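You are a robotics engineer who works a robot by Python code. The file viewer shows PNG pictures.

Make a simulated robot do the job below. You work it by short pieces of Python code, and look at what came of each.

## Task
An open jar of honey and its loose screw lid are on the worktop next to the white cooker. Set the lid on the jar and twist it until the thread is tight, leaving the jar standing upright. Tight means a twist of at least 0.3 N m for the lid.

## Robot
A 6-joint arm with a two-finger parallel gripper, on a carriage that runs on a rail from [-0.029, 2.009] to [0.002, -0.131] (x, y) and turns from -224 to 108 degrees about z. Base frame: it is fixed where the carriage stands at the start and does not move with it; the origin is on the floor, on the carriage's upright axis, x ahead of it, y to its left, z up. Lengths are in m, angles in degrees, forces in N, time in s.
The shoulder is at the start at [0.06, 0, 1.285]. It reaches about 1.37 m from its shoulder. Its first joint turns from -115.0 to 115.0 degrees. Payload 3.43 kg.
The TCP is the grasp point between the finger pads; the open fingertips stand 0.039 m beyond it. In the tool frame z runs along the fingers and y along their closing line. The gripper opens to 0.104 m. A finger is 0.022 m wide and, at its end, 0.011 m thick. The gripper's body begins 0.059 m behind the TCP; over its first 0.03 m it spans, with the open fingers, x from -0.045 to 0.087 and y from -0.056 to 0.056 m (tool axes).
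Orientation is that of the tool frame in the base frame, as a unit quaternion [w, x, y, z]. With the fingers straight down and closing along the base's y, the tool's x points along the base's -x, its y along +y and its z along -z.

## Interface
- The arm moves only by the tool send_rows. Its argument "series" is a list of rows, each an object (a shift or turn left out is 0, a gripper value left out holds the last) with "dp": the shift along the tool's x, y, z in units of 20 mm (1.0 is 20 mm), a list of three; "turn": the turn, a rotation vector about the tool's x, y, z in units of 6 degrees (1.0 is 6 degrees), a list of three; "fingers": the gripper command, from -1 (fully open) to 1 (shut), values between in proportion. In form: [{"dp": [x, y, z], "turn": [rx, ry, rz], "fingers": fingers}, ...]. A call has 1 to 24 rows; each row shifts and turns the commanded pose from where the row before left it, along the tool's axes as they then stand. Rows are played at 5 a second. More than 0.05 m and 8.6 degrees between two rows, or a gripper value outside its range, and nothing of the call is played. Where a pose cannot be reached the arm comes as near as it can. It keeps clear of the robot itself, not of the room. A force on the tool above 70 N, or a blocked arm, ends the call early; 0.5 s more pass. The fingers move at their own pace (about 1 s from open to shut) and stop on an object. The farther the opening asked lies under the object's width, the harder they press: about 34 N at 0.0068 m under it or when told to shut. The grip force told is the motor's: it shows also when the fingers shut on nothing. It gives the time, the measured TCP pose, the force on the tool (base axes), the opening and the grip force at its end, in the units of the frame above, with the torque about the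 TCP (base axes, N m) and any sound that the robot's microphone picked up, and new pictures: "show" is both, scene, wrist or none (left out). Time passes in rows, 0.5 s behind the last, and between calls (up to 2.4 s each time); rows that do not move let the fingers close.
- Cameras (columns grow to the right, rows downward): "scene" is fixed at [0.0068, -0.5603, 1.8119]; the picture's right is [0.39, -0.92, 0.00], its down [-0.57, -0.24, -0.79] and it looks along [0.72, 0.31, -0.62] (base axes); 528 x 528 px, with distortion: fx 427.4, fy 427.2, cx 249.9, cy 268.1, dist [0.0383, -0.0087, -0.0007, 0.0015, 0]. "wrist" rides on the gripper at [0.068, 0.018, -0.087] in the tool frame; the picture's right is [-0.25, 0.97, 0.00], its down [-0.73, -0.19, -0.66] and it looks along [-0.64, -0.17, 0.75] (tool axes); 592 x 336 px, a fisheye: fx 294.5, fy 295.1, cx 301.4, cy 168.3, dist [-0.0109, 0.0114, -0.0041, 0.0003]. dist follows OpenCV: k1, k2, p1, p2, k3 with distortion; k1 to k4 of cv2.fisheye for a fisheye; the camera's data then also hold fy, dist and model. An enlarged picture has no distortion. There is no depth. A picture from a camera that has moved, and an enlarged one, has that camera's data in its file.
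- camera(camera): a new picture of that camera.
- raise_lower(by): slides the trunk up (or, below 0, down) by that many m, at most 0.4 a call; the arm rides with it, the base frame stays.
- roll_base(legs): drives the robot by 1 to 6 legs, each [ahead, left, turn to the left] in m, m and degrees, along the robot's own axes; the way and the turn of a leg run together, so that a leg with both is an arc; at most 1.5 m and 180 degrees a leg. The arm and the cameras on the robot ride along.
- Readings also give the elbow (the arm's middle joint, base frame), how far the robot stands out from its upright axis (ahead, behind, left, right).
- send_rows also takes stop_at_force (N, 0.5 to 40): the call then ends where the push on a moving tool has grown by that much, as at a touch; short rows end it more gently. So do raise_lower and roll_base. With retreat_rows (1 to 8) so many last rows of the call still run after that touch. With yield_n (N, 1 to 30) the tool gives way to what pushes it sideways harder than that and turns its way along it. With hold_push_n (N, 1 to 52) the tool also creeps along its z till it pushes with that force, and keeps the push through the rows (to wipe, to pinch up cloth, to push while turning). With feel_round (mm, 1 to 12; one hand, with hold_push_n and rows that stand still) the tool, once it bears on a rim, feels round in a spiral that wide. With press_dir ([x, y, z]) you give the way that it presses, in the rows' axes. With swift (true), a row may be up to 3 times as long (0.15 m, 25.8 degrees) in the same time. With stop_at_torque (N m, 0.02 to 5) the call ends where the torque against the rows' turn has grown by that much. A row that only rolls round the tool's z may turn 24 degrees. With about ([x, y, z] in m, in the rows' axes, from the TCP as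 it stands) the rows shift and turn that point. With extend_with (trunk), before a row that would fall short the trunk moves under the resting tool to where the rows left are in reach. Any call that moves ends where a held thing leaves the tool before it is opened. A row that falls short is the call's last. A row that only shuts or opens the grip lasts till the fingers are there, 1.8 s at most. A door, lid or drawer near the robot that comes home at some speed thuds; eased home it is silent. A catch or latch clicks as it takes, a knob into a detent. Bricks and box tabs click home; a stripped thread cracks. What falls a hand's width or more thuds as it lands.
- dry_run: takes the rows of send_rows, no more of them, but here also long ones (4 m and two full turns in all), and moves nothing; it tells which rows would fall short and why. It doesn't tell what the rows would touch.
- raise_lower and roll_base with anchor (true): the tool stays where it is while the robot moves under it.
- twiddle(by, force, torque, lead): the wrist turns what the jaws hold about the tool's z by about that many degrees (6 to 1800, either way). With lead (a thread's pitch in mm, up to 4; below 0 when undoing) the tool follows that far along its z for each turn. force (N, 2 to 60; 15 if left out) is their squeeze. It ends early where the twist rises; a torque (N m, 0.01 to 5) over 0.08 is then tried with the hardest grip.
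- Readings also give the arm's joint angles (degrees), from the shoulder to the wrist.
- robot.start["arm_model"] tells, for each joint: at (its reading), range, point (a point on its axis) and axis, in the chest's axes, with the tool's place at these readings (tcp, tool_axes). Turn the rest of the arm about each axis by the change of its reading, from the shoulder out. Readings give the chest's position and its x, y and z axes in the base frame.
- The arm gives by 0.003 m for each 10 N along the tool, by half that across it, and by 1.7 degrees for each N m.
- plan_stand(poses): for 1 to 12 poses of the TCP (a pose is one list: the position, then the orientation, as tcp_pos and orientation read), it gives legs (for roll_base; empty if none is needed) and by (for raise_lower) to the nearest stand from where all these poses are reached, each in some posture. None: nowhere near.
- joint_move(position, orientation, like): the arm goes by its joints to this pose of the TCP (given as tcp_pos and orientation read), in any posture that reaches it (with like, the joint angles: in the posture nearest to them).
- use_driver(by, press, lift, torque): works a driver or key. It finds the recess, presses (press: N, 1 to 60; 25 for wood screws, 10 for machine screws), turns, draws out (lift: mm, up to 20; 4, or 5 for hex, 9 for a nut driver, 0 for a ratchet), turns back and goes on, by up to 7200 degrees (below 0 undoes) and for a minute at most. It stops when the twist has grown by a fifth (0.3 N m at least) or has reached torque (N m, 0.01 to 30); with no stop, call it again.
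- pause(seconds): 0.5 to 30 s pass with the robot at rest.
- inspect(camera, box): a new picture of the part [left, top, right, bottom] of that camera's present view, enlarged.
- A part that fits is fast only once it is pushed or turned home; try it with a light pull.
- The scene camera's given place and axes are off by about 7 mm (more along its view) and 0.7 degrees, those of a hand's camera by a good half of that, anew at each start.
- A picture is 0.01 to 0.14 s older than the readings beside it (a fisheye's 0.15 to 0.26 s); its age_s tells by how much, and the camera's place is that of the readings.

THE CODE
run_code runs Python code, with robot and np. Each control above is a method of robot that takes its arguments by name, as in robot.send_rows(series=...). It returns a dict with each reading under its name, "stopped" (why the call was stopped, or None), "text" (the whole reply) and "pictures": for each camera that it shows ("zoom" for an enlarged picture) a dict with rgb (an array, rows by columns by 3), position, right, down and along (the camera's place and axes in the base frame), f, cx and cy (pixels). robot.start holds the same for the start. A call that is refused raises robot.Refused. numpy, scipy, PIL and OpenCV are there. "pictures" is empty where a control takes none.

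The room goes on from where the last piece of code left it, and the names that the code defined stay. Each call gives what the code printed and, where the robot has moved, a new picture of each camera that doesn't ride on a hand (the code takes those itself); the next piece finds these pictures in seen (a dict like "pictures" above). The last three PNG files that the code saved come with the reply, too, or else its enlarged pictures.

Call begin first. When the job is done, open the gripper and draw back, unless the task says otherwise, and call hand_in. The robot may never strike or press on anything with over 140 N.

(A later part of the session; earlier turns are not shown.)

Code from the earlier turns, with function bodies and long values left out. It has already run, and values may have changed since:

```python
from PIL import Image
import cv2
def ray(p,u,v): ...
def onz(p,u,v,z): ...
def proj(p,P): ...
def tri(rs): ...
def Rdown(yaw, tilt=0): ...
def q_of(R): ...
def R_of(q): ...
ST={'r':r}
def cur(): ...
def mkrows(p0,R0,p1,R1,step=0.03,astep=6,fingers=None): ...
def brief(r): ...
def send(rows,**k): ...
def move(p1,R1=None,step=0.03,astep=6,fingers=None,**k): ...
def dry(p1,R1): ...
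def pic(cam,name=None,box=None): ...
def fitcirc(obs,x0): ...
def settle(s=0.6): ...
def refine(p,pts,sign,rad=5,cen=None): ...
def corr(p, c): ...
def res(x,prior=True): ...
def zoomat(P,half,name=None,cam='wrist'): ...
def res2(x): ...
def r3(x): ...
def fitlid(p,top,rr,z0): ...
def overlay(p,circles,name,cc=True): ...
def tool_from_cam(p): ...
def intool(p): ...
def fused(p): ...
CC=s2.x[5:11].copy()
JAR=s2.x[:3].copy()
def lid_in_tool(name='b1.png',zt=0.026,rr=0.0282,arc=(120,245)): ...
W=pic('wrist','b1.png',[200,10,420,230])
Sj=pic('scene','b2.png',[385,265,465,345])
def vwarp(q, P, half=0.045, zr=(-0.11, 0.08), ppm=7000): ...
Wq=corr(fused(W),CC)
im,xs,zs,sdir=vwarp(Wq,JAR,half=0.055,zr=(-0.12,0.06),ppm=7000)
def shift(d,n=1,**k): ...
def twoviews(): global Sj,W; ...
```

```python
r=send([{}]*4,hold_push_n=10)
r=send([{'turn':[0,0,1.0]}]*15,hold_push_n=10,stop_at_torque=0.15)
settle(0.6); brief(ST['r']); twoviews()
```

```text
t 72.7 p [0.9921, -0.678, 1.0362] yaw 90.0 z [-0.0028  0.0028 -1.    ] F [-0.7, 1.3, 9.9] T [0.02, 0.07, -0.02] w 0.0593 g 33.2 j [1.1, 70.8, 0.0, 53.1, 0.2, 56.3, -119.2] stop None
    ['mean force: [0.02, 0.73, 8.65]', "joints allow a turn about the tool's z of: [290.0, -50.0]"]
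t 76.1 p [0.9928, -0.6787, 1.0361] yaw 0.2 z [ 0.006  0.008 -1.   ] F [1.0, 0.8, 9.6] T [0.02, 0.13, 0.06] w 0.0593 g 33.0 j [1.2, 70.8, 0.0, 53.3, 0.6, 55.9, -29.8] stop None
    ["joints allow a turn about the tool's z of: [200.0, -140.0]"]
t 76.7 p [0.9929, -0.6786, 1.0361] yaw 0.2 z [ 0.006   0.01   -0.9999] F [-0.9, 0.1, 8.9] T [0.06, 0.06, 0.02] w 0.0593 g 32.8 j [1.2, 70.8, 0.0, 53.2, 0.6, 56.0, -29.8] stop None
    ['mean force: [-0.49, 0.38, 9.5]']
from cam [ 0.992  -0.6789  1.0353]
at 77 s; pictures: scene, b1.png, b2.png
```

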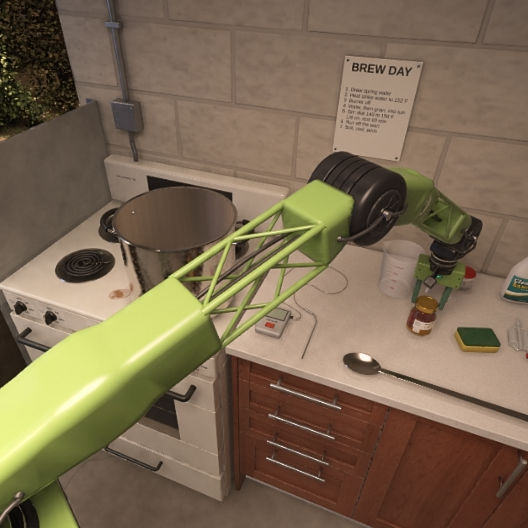

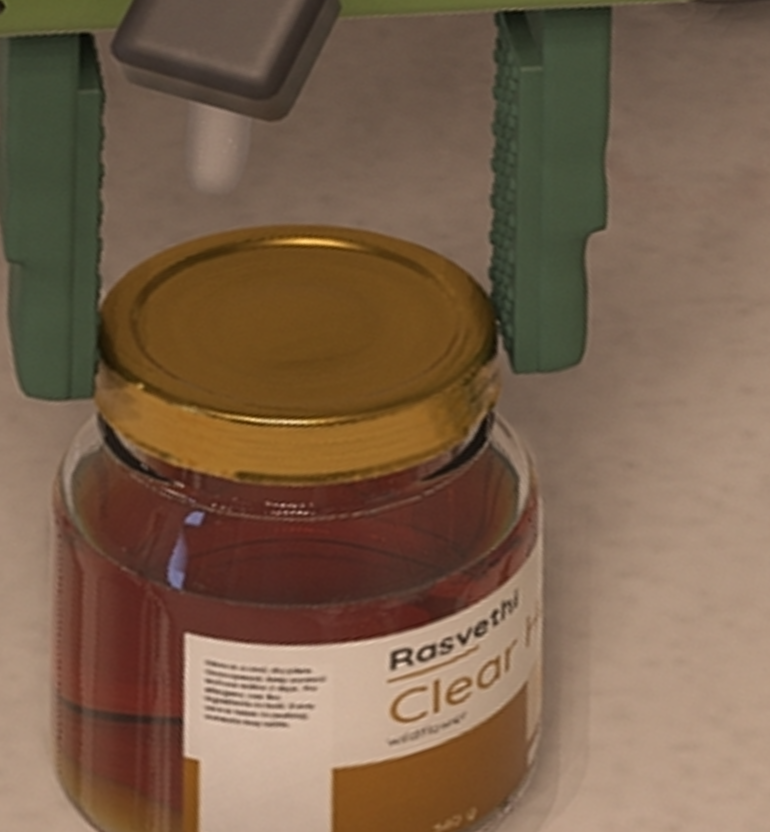

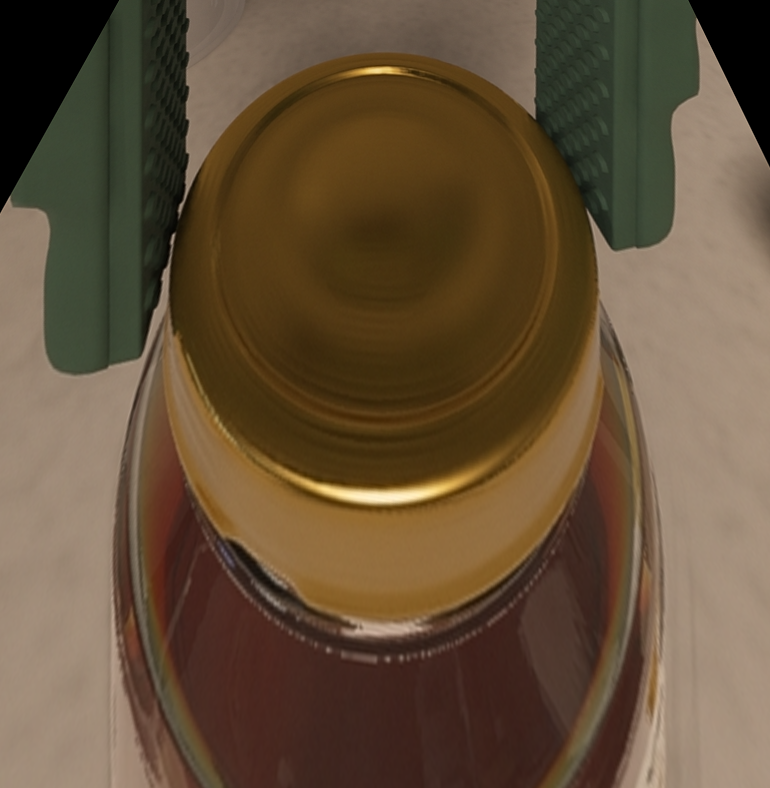

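```python
def scenew():
    p=pic('scene',None,[385,265,465,345]); return np.array(vwarp(p,JAR,half=0.055,ppm=7000)[0])
REF=scenew()
def label_shift(im):
    a=cv2.cvtColor(REF,cv2.COLOR_RGB2GRAY); b=cv2.cvtColor(im,cv2.COLOR_RGB2GRAY)
    out=[]
    for (x0,y0,x1,y1) in((190,650,345,800),):
        m=cv2.matchTemplate(b,a[y0:y1,x0:x1],cv2.TM_CCOEFF_NORMED); _,mx,_,loc=cv2.minMaxLoc(m); out.append((loc[0]-x0,loc[1]-y0,round(mx,2)))
    return out
for i in range(4):
    r=send([{'turn':[0,0,1.0]}]*5,hold_push_n=15,stop_at_torque=0.12)
    im=scenew(); ls=label_shift(im); print('label',ls)
    if r['stopped'] or abs(ls[0][0])>15 or r['wrist_torque'][2]>0.15: break
twoviews()
```

```text
t 78.2 p [0.9931, -0.6786, 1.0358] yaw -30.0 z [ 0.0035  0.0053 -1.    ] F [-1.7, 1.4, 13.3] T [0.12, -0.07, 0.06] w 0.0593 g 32.9 j [1.1, 70.9, 0.0, 53.1, 0.5, 56.0, 0.5] stop None
    ["joints allow a turn about the tool's z of: [170.0, -170.0]"]
label [(-1, -1, 0.98)]
t 79.8 p [0.9928, -0.678, 1.0343] yaw -60.0 z [ 0.0082  0.0022 -1.    ] F [-2.7, 0.2, 12.9] T [0.15, -0.05, 0.06] w 0.0593 g 33.4 j [1.1, 70.8, 0.0, 53.4, 0.3, 55.5, 30.6] stop None
    ["joints allow a turn about the tool's z of: [140.0, -200.0]"]
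label [(-1, -1, 0.98)]
t 81.2 p [0.9929, -0.6782, 1.034] yaw -89.7 z [ 0.0071  0.0043 -1.    ] F [-2.5, 2.4, 12.4] T [0.1, -0.05, 0.06] w 0.0593 g 33.1 j [1.1, 70.8, 0.0, 53.3, 0.4, 55.7, 60.4] stop None
    ["joints allow a turn about the tool's z of: [110.0, -230.0]"]
label [(-2, -1, 0.99)]
t 82.6 p [0.9918, -0.6781, 1.0355] yaw -120.3 z [ 4.5e-03  3.0e-04 -1.0e+00] F [-2.0, 0.4, 12.2] T [-0.01, -0.17, 0.06] w 0.0593 g 32.9 j [1.1, 70.8, 0.0, 53.3, 0.2, 55.6, 90.8] stop None
    ["joints allow a turn about the tool's z of: [80.0, -260.0]"]
label [(-2, -3, 0.98)]
from cam [ 0.9922 -0.6793  1.033 ]
at 83 s; pictures: scene, b1.png, b2.png
```

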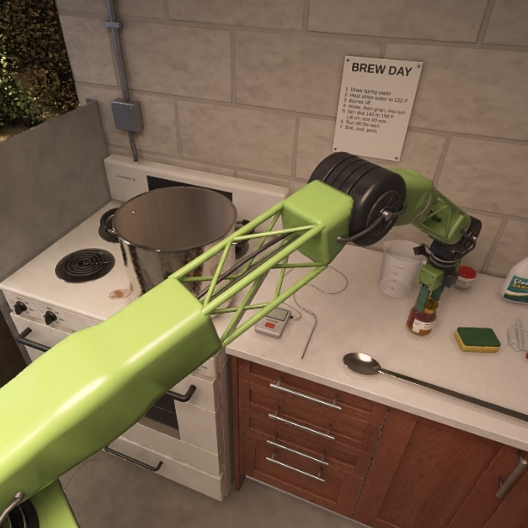

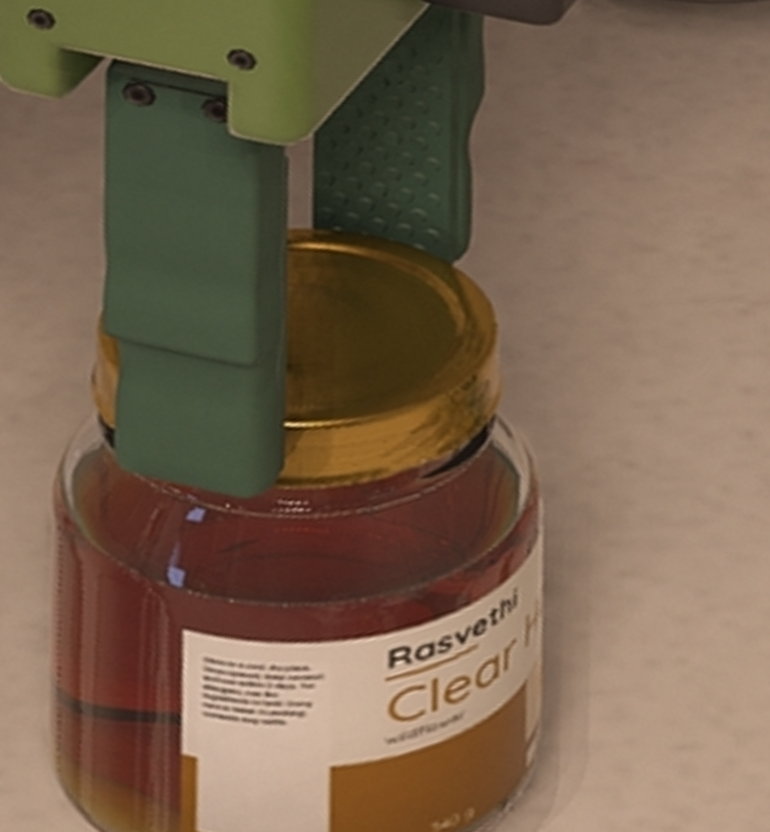

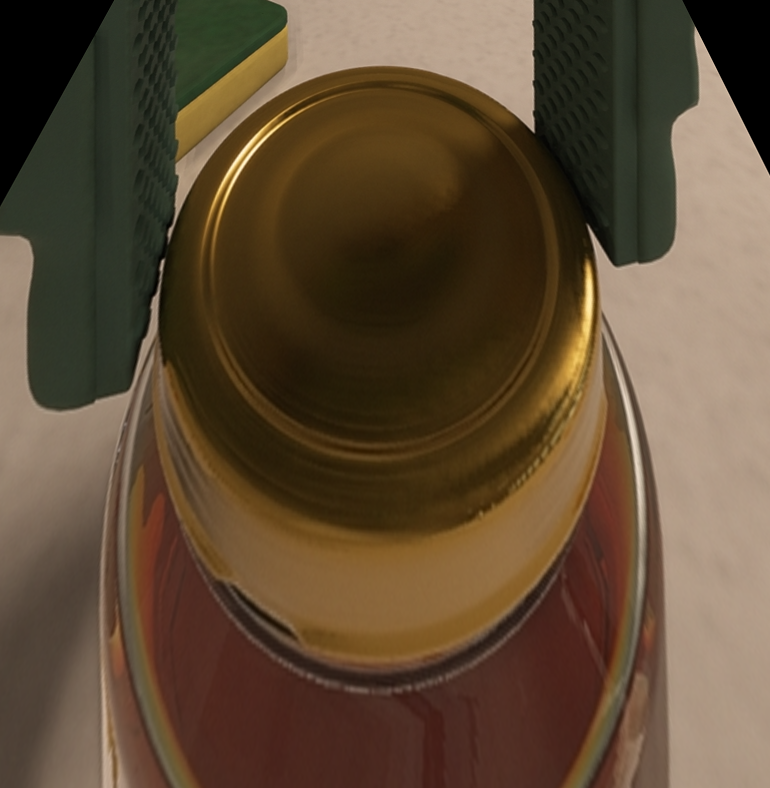

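```python
for i in range(3):
    r=send([{'turn':[0,0,0.75]}]*5,hold_push_n=20,stop_at_torque=0.12)
    im=scenew(); ls=label_shift(im); print('label',ls)
    if r['stopped'] or abs(ls[0][0])>15 or r['wrist_torque'][2]>0.17: break
twoviews()
```

```text
t 84.0 p [0.9919, -0.6781, 1.0352] yaw -142.5 z [ 0.0063  0.     -1.    ] F [-2.3, 1.3, 19.4] T [-0.1, -0.16, 0.06] w 0.0593 g 33.4 j [1.1, 70.9, 0.0, 53.2, 0.2, 55.7, 113.2] stop None
    ["joints allow a turn about the tool's z of: [60.0, -280.0]"]
label [(-4, -2, 0.98)]
t 85.7 p [0.9931, -0.6782, 1.0339] yaw -163.4 z [ 0.0085 -0.0028 -1.    ] F [1.2, -0.3, 1.7] T [0.03, -0.01, 0.01] w 0.0593 g 33.8 j [1.1, 70.7, 0.0, 53.6, 0.1, 55.1, 134.3] stop stopped in row 5: the torque grew by the amount asked; the commanded pose is now the measured one
    ["joints allow a turn about the tool's z of: [30.0, -300.0]", 'stopped in row 5: the torque grew by the amount asked; the commanded pose is now the measured one']
label [(-5, -8, 0.94)]
from cam [ 0.9919 -0.6796  1.0333]
at 86 s; pictures: scene, b1.png, b2.png
```

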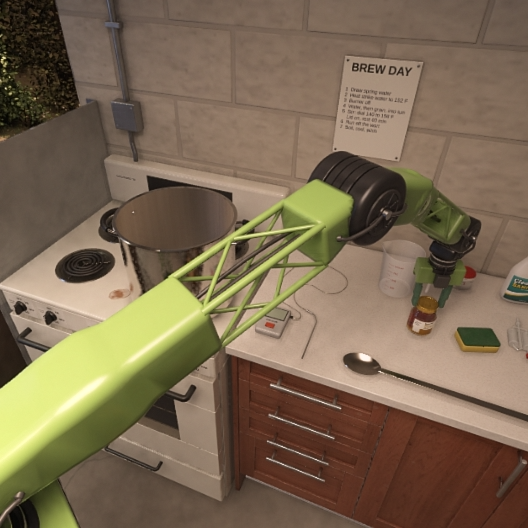

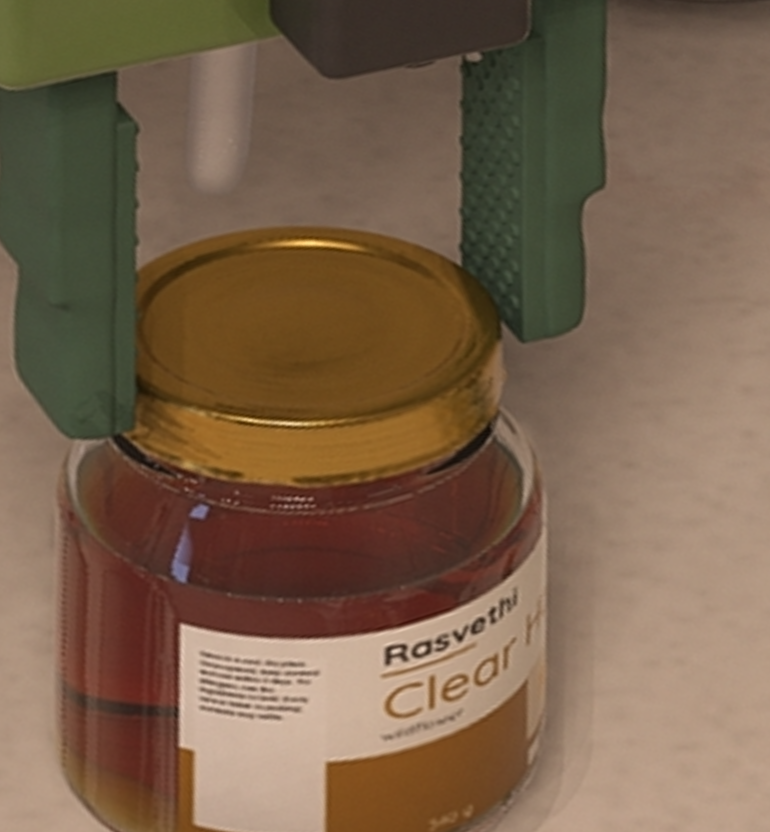

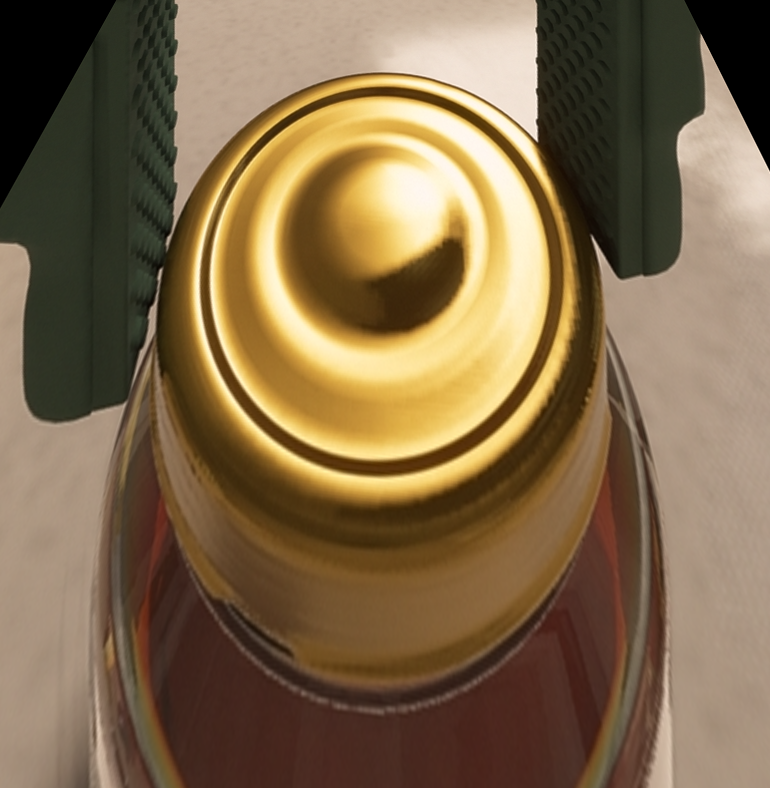

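```python
send([{'fingers':-0.2},{'fingers':-0.35},{'fingers':-0.55},{}])
move([0.9925,-0.6790,1.036],Rdown(-10),astep=8); settle(1.0); brief(ST['r'])
twoviews(); print(label_shift(scenew()))
c,_=lid_in_tool('b3.png',zt=0.029)
```

```text
t 87.0 p [0.9944, -0.6789, 1.032] yaw -163.4 z [ 0.0065 -0.0031 -1.    ] F [0.2, 0.3, 0.4] T [0.03, 0.01, -0.02] w 0.0804 g 0.0 j [1.1, 70.8, 0.0, 53.5, 0.1, 55.1, 134.3] stop None
    ['mean force: [0.12, 0.04, 0.43]', "joints allow a turn about the tool's z of: [30.0, -300.0]"]
t 91.5 p [0.9903, -0.6791, 1.0357] yaw -10.1 z [ 0.0058 -0.0025 -1.    ] F [0.1, 0.1, -0.2] T [-0.01, 0.01, 0.0] w 0.0804 g 0.0 j [1.1, 70.4, 0.0, 54.0, 0.1, 55.2, -19.2] stop None
    ["joints allow a turn about the tool's z of: [190.0, -150.0]"]
t 92.5 p [0.9902, -0.6793, 1.0355] yaw -10.2 z [ 0.0058 -0.0025 -1.    ] F [-0.3, 0.2, -0.1] T [-0.02, -0.02, -0.01] w 0.0804 g 0.0 j [1.1, 70.4, 0.0, 54.0, 0.1, 55.2, -19.1] stop None
    ['mean force: [0.52, -0.22, -0.16]']
from cam [ 0.9909 -0.6791  1.0356]
[(-5, -8, 0.94)]
lid in tool [-3.59  0.33 29.  ] rms 0.04
at 92 s; pictures: scene, b1.png, b2.png, b3.png
```

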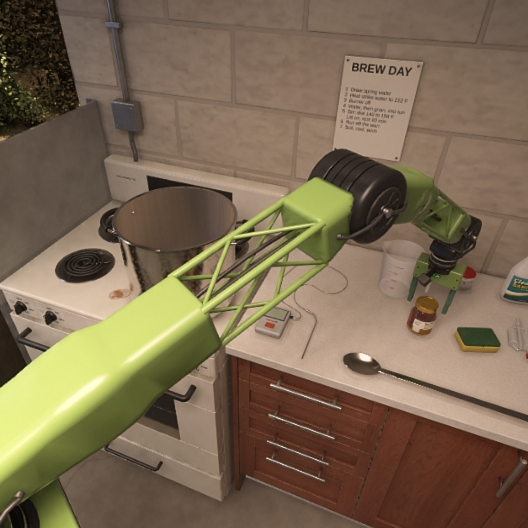

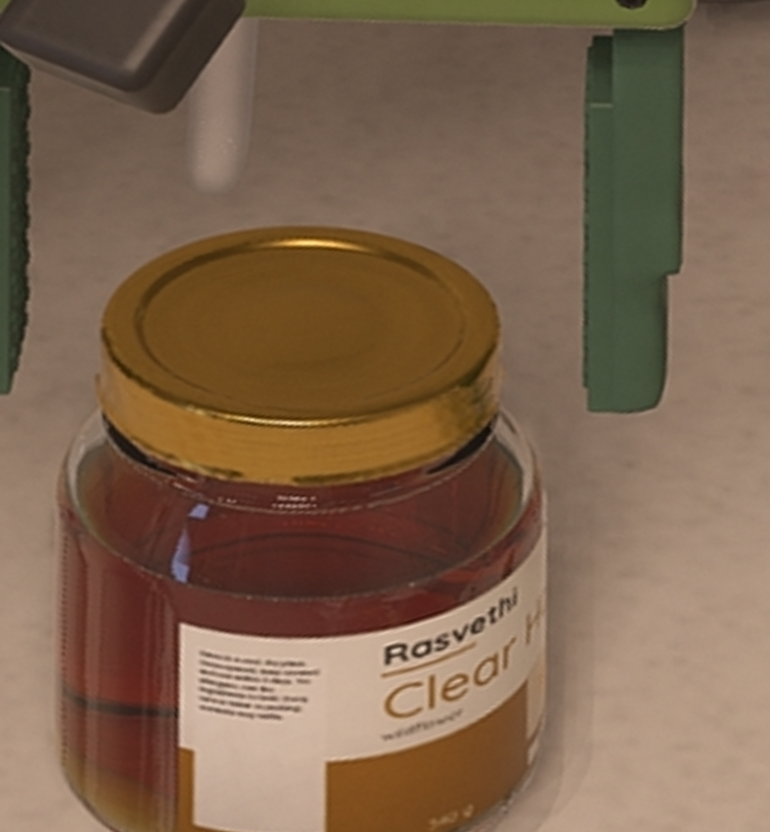

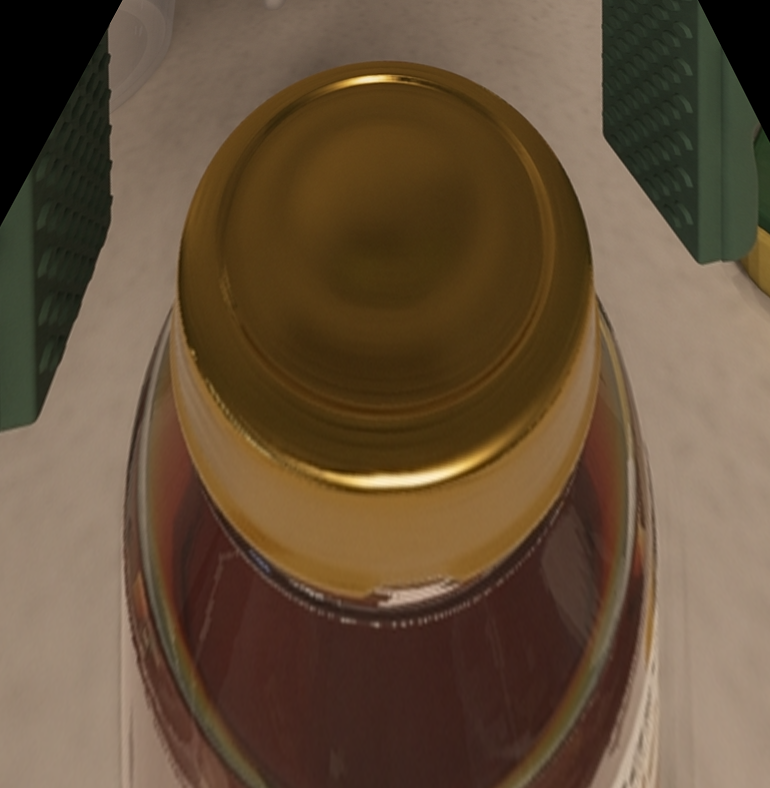

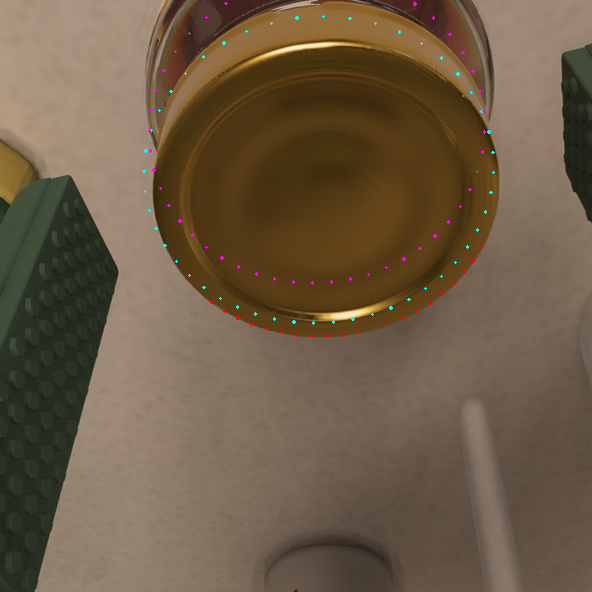

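```python
send([{'dp':[-0.06,0.0,0.08]},{'dp':[-0.06,0.0,0.08]},{}])
send([{'fingers':-0.3},{'fingers':-0.18},{'fingers':-0.1},{'fingers':0.0},{'fingers':0.3},{'fingers':1},{},{}])
c,_=lid_in_tool('b3.png',zt=0.026)
r=send([{}]*6,hold_push_n=25)
r=send([{}]*8,hold_push_n=40)
print(label_shift(scenew())); twoviews()
c,_=lid_in_tool('b3.png',zt=0.026)
```

```text
t 93.1 p [0.9921, -0.6782, 1.0328] yaw -10.2 z [ 0.0058 -0.0025 -1.    ] F [-0.4, -0.2, -0.1] T [0.02, 0.03, -0.04] w 0.0804 g 0.0 j [1.1, 70.9, 0.0, 53.3, 0.1, 55.5, -19.0] stop None
    ["joints allow a turn about the tool's z of: [190.0, -150.0]"]
t 95.7 p [0.9923, -0.678, 1.0327] yaw -10.1 z [ 0.0038 -0.0023 -1.    ] F [-1.1, -0.2, -0.4] T [-0.03, 0.02, 0.03] w 0.0591 g 32.4 j [1.1, 70.9, 0.0, 53.1, 0.0, 55.7, -19.0] stop None
    ['mean force: [-0.1, 0.24, -0.06]', "joints allow a turn about the tool's z of: [190.0, -150.0]"]
lid in tool [-1.61 -0.14 26.  ] rms 0.08
t 97.1 p [0.9922, -0.6777, 1.0325] yaw -10.2 z [ 0.0036 -0.0043 -1.    ] F [-2.3, 1.9, 25.2] T [-0.11, 0.17, -0.01] w 0.0591 g 31.9 j [1.0, 71.1, 0.0, 52.9, -0.1, 55.7, -18.8] stop None
    ['mean force: [-1.97, 1.86, 19.61]', "joints allow a turn about the tool's z of: [190.0, -150.0]"]
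t 98.9 p [0.9941, -0.6794, 1.0321] yaw -10.4 z [ 0.0098 -0.0029 -0.9999] F [-3.9, 2.4, 39.4] T [0.07, 0.07, -0.08] w 0.0591 g 31.8 j [1.1, 71.3, 0.0, 52.8, 0.2, 55.6, -19.0] stop None
    ['mean force: [-3.83, 2.26, 37.5]', "joints allow a turn about the tool's z of: [190.0, -150.0]"]
[(-5, -9, 0.94)]
from cam [ 0.9931 -0.6793  1.0318]
lid in tool [-2.03 -0.28 26.  ] rms 0.13
at 99 s; pictures: scene, b1.png, b2.png, b3.png
```

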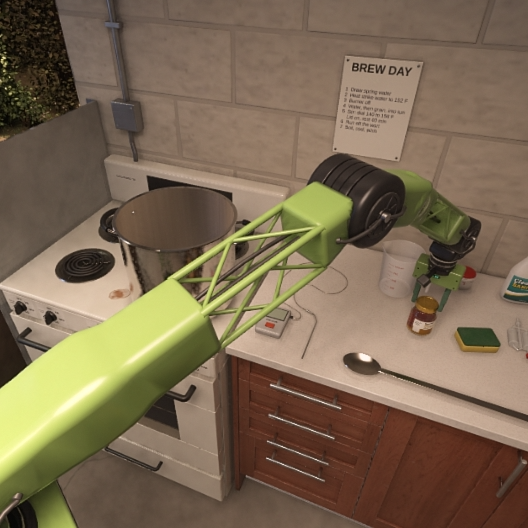

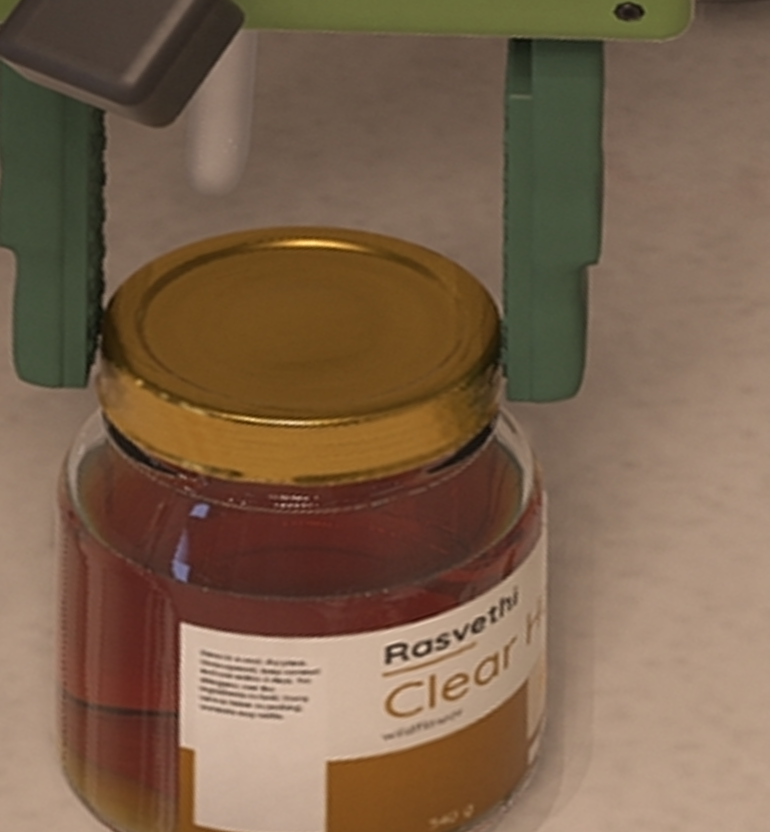

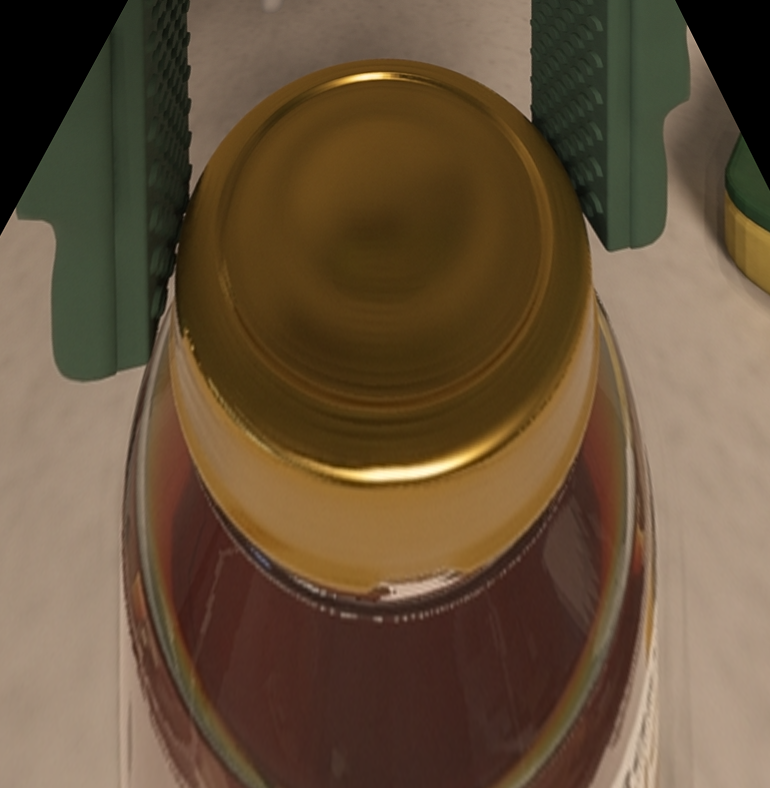

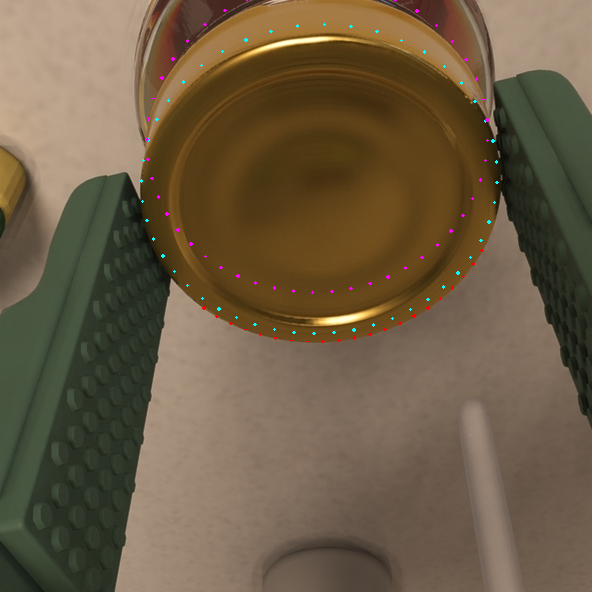

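```python
REF=scenew()
for i in range(12):
    r=send([{'turn':[0,0,1/6]}]*2,hold_push_n=40)
    ls=label_shift(scenew()); print('   label',ls)
    if r['stopped'] or abs(ls[0][0])>14 or r['wrist_torque'][2]>0.52 or r['tcp_pos'][2]<1.027: break
twoviews()
```

```text
t 99.6 p [0.9936, -0.679, 1.0309] yaw -11.4 z [ 0.0096 -0.005  -0.9999] F [-3.6, 2.1, 37.3] T [0.06, 0.08, 0.22] w 0.0591 g 32.2 j [1.1, 71.3, 0.0, 52.7, 0.1, 55.5, -17.8] stop None
    ["joints allow a turn about the tool's z of: [190.0, -150.0]"]
   label [(0, 0, 1.0)]
t 100.4 p [0.9938, -0.679, 1.0278] yaw -13.7 z [ 0.0097 -0.0032 -0.9999] F [-3.3, 2.7, 35.3] T [0.07, 0.08, 0.11] w 0.0587 g 32.1 j [1.1, 71.5, 0.0, 52.7, 0.1, 55.4, -15.4] stop None
    ["joints allow a turn about the tool's z of: [180.0, -150.0]"]
   label [(0, 0, 0.99)]
t 101.2 p [0.9936, -0.6791, 1.0246] yaw -16.1 z [ 0.0116 -0.0037 -0.9999] F [-0.7, 2.4, 34.9] T [0.08, -0.02, 0.11] w 0.0587 g 31.3 j [1.1, 71.6, 0.0, 52.8, 0.2, 55.1, -13.3] stop None
    ["joints allow a turn about the tool's z of: [180.0, -160.0]"]
   label [(0, 0, 1.0)]
from cam [ 0.9933 -0.6794  1.0245]
at 101 s; pictures: scene, b1.png, b2.png
```

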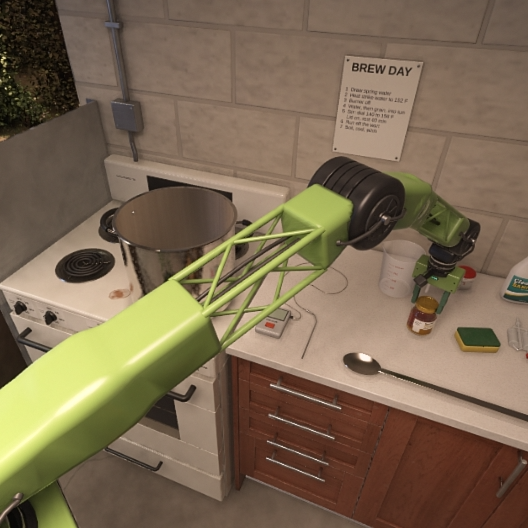

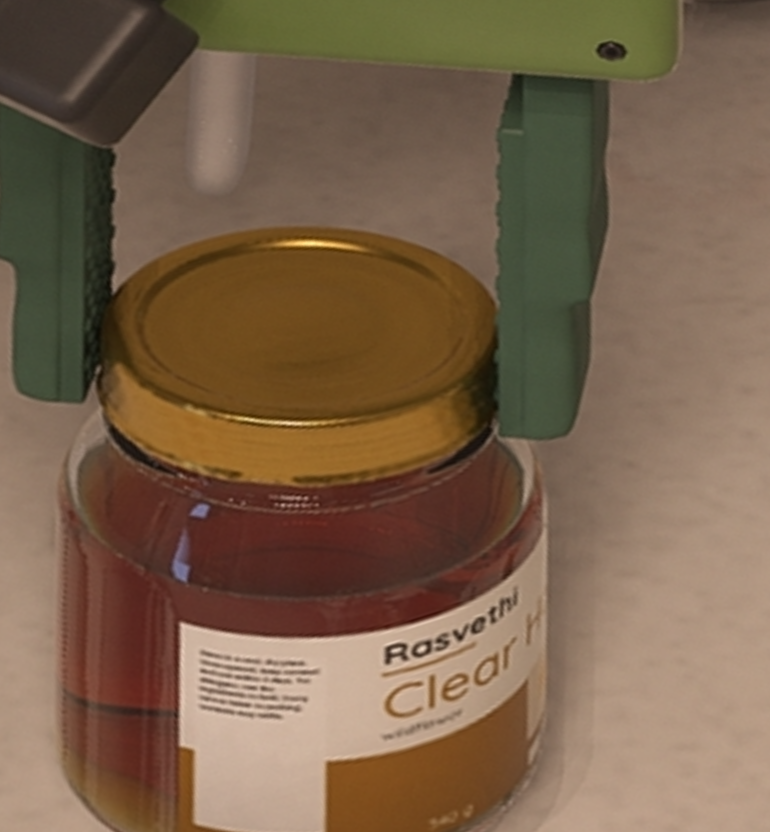

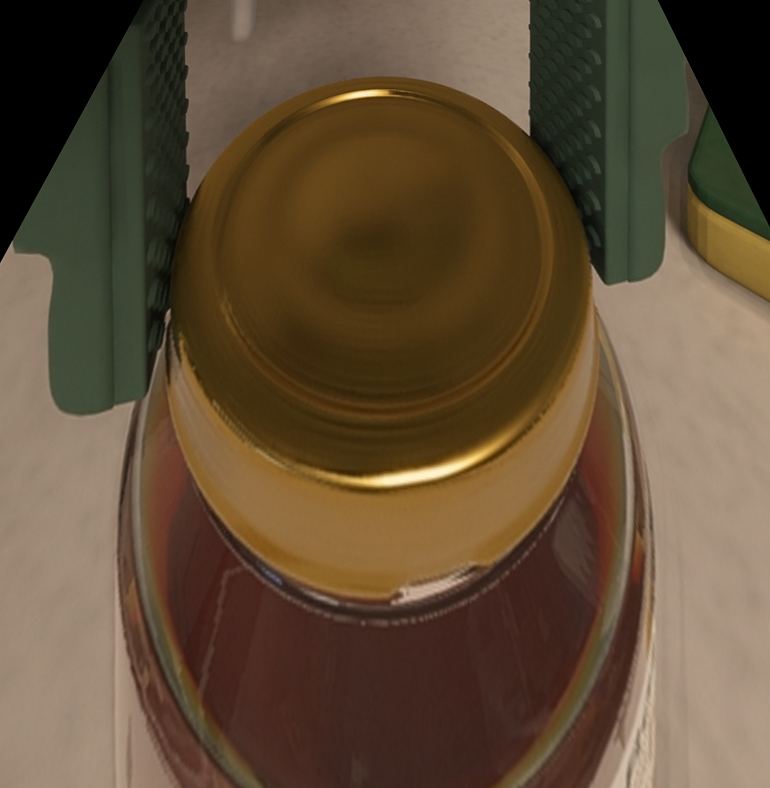

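```python
r=send([{'dp':[0,0,-0.1]}]*5+[{}])
r=send([{'fingers':-0.2},{'fingers':-0.35},{'fingers':-0.5},{}])
move([0.9925,-0.6785,1.0335],Rdown(-10),step=0.004); settle(0.8); brief(ST['r'])
c,_=lid_in_tool('b3.png',zt=0.027); print(label_shift(scenew())); twoviews()
```

```text
t 102.4 p [0.9937, -0.6792, 1.0245] yaw -16.1 z [ 0.0099 -0.0014 -0.9999] F [1.4, 1.7, 16.1] T [0.03, -0.06, 0.03] w 0.0582 g 30.4 j [1.1, 71.4, 0.0, 53.0, 0.2, 55.1, -13.3] stop None
    ["joints allow a turn about the tool's z of: [180.0, -160.0]"]
t 104.4 p [0.9949, -0.6799, 1.0245] yaw -15.9 z [ 0.0079 -0.0011 -1.    ] F [0.4, -0.3, 0.4] T [0.01, -0.01, -0.04] w 0.0777 g 0.0 j [1.1, 71.4, 0.0, 53.1, 0.3, 55.0, -13.3] stop None
    ['mean force: [0.13, 0.31, 0.04]', "joints allow a turn about the tool's z of: [180.0, -160.0]"]
t 105.4 p [0.9913, -0.6781, 1.027] yaw -10.3 z [-4.e-03  4.e-04 -1.e+00] F [0.2, -0.4, 0.2] T [0.01, -0.01, 0.03] w 0.0777 g 0.1 j [1.0, 71.2, 0.0, 53.3, -0.1, 55.7, -18.8] stop None
    ["joints allow a turn about the tool's z of: [190.0, -150.0]"]
t 106.2 p [0.9916, -0.6779, 1.0265] yaw -10.3 z [-4.e-03  4.e-04 -1.e+00] F [0.2, -0.5, 0.0] T [0.02, -0.01, -0.04] w 0.0777 g 0.1 j [1.0, 71.3, 0.0, 53.2, -0.1, 55.7, -18.8] stop None
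    ['mean force: [-0.05, 0.12, -0.05]']
lid in tool [-6.88  0.84 27.  ] rms 1.53
[(2, -1, 0.99)]
from cam [ 0.9912 -0.6786  1.0256]
at 106 s; pictures: scene, b3.png, b1.png, b2.png
```

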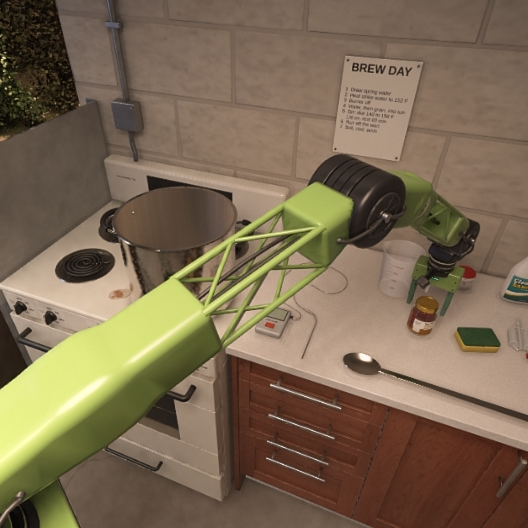

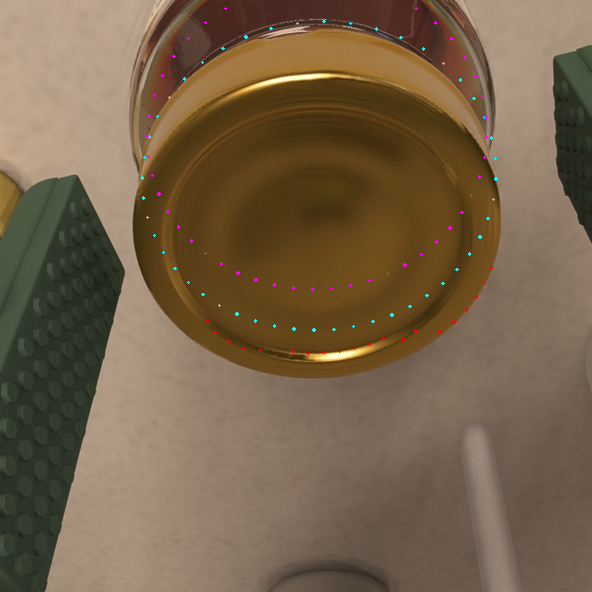

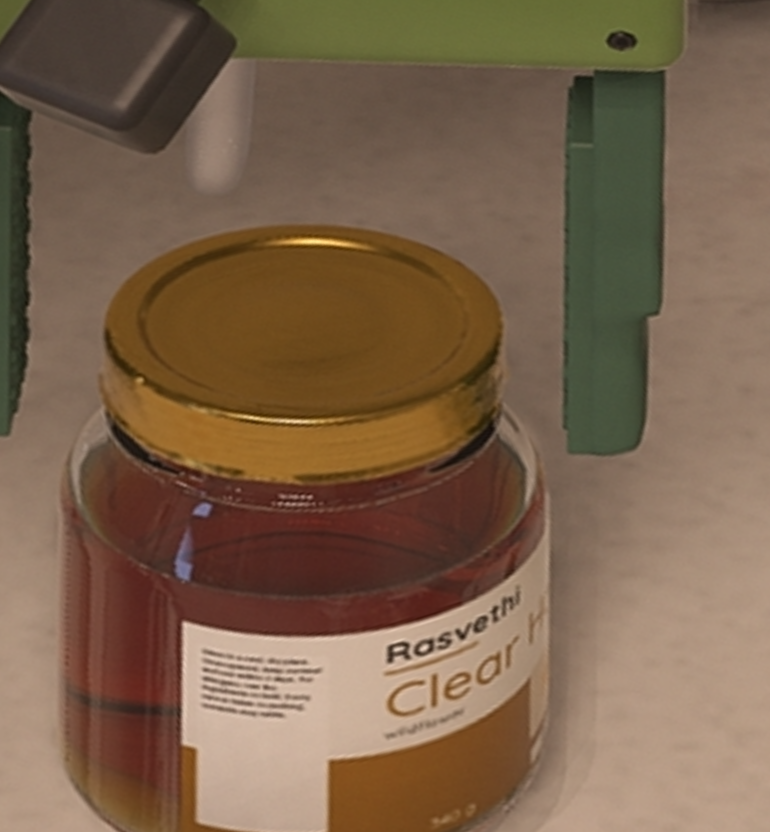

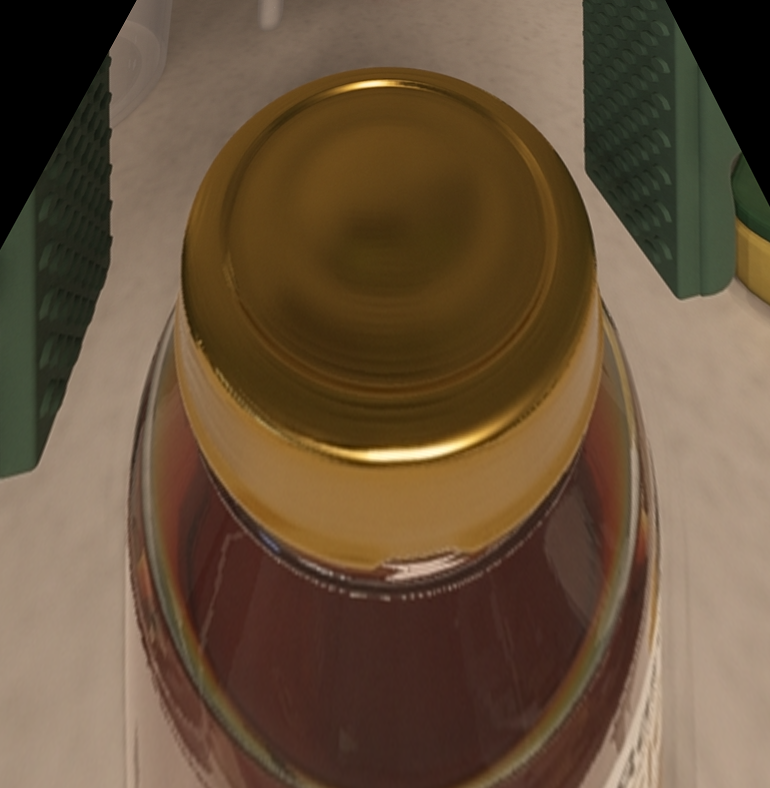

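```python
move([0.9932,-0.6787,1.0335],Rdown(-10),step=0.004); settle(0.8); brief(ST['r'])
c,_=lid_in_tool('b3.png',zt=0.027)
```

```text
t 107.0 p [0.9936, -0.6785, 1.0318] yaw -9.9 z [-0.0042 -0.0016 -1.    ] F [-0.7, 0.1, 0.4] T [0.0, 0.02, 0.01] w 0.0777 g 0.1 j [1.0, 71.1, 0.0, 52.7, -0.1, 56.4, -19.3] stop None
    ["joints allow a turn about the tool's z of: [190.0, -150.0]"]
t 107.8 p [0.9936, -0.6784, 1.0323] yaw -9.9 z [-0.0042 -0.0016 -1.    ] F [0.3, -1.1, 0.3] T [-0.02, 0.0, -0.02] w 0.0777 g 0.1 j [1.0, 71.1, 0.0, 52.7, -0.1, 56.4, -19.3] stop None
    ['mean force: [-0.14, 0.0, -0.14]']
lid in tool [-3.41 -1.11 27.  ] rms 0.11
at 108 s; pictures: scene, b3.png
```

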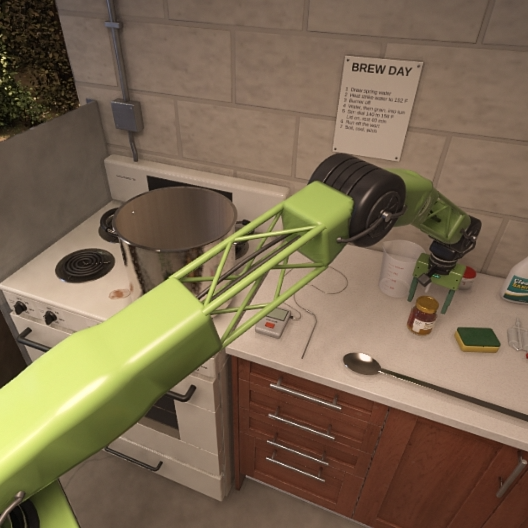

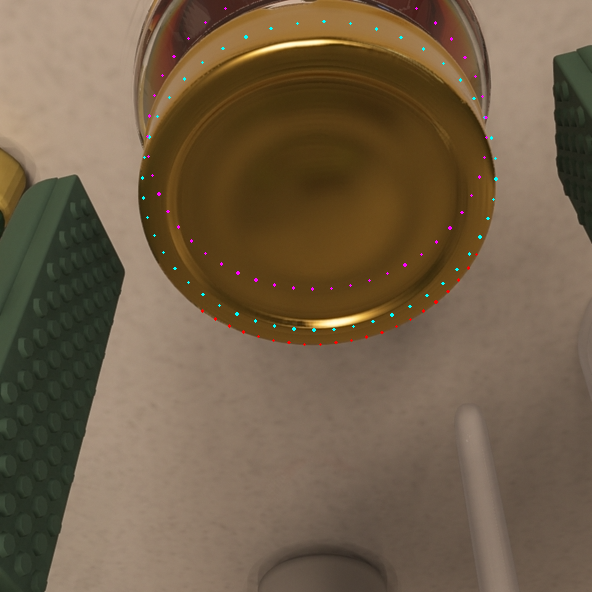

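```python
send([{'dp':[-0.05,-0.04,-0.03]},{'fingers':-0.3},{'fingers':-0.18},{'fingers':-0.1},{'fingers':0.0},{'fingers':0.3},{'fingers':1},{}])
r=send([{}]*8,hold_push_n=28)
REF=scenew()
for i in range(12):
    r=send([{'turn':[0,0,1/6]}]*2,hold_push_n=28)
    ls=label_shift(scenew()); print('   label',ls)
    if r['stopped'] or abs(ls[0][0])>14 or r['wrist_torque'][2]>0.52 or r['tcp_pos'][2]<1.027: break
twoviews()
```

```text
t 109.8 p [0.994, -0.6786, 1.0342] yaw -9.9 z [-0.0042 -0.0016 -1.    ] F [0.4, -0.5, 1.9] T [0.01, 0.03, 0.02] w 0.0595 g 32.2 j [1.0, 71.1, 0.0, 52.6, -0.1, 56.5, -19.2] stop None
    ['mean force: [0.13, 0.18, 1.65]', "joints allow a turn about the tool's z of: [190.0, -150.0]"]
t 111.7 p [0.9939, -0.6786, 1.0341] yaw -10.0 z [ 0.0018 -0.0022 -1.    ] F [-1.2, 1.1, 28.0] T [0.05, 0.09, -0.05] w 0.0595 g 31.9 j [1.0, 71.3, 0.0, 52.3, -0.1, 56.5, -19.1] stop None
    ['mean force: [-1.06, 0.66, 23.88]', "joints allow a turn about the tool's z of: [190.0, -150.0]"]
t 112.4 p [0.9939, -0.6787, 1.0341] yaw -11.1 z [ 2.e-03 -2.e-04 -1.e+00] F [-2.1, 0.8, 27.1] T [-0.12, 0.07, 0.28] w 0.0595 g 31.8 j [1.1, 71.3, 0.0, 52.3, 0.0, 56.4, -18.1] stop None
    ["joints allow a turn about the tool's z of: [190.0, -150.0]"]
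   label [(0, 0, 1.0)]
t 113.3 p [0.994, -0.6785, 1.034] yaw -13.3 z [ 0.0018 -0.0022 -1.    ] F [-1.1, 1.2, 27.0] T [0.1, 0.05, 0.31] w 0.0595 g 32.0 j [1.0, 71.2, 0.0, 52.5, -0.1, 56.1, -15.8] stop None
    ["joints allow a turn about the tool's z of: [180.0, -150.0]"]
   label [(-3, -1, 0.99)]
t 114.2 p [0.9942, -0.6787, 1.034] yaw -15.3 z [ 4.e-03 -5.e-04 -1.e+00] F [-1.9, 2.0, 28.1] T [-0.12, 0.11, 0.25] w 0.0595 g 31.8 j [1.1, 71.3, 0.0, 52.4, 0.0, 56.2, -13.9] stop None
    ["joints allow a turn about the tool's z of: [180.0, -160.0]"]
   label [(-5, -2, 0.98)]
t 114.9 p [0.9943, -0.6785, 1.0339] yaw -17.1 z [ 0.0011 -0.0062 -1.    ] F [-0.7, 1.6, 29.1] T [0.19, 0.02, 0.33] w 0.0595 g 31.9 j [1.0, 71.3, 0.0, 52.4, -0.2, 56.3, -11.9] stop None
    ["joints allow a turn about the tool's z of: [180.0, -160.0]"]
   label [(-8, -3, 0.96)]
t 115.8 p [0.9941, -0.6789, 1.0338] yaw -19.1 z [ 0.0043  0.0013 -1.    ] F [0.9, 2.8, 26.6] T [-0.08, 0.06, 0.28] w 0.0595 g 32.5 j [1.1, 71.2, 0.0, 52.4, 0.2, 56.2, -10.3] stop None
    ["joints allow a turn about the tool's z of: [180.0, -160.0]"]
   label [(-11, -4, 0.93)]
t 116.6 p [0.994, -0.6797, 1.0336] yaw -21.1 z [ 0.0055 -0.0031 -1.    ] F [-0.1, 2.8, 27.1] T [0.15, -0.04, 0.35] w 0.0595 g 31.5 j [1.1, 71.2, 0.0, 52.5, 0.0, 56.0, -8.2] stop None
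    ["joints allow a turn about the tool's z of: [180.0, -160.0]"]
   label [(-15, -5, 0.85)]
from cam [ 0.9924 -0.6804  1.0328]
at 117 s; pictures: scene, b1.png, b2.png
```

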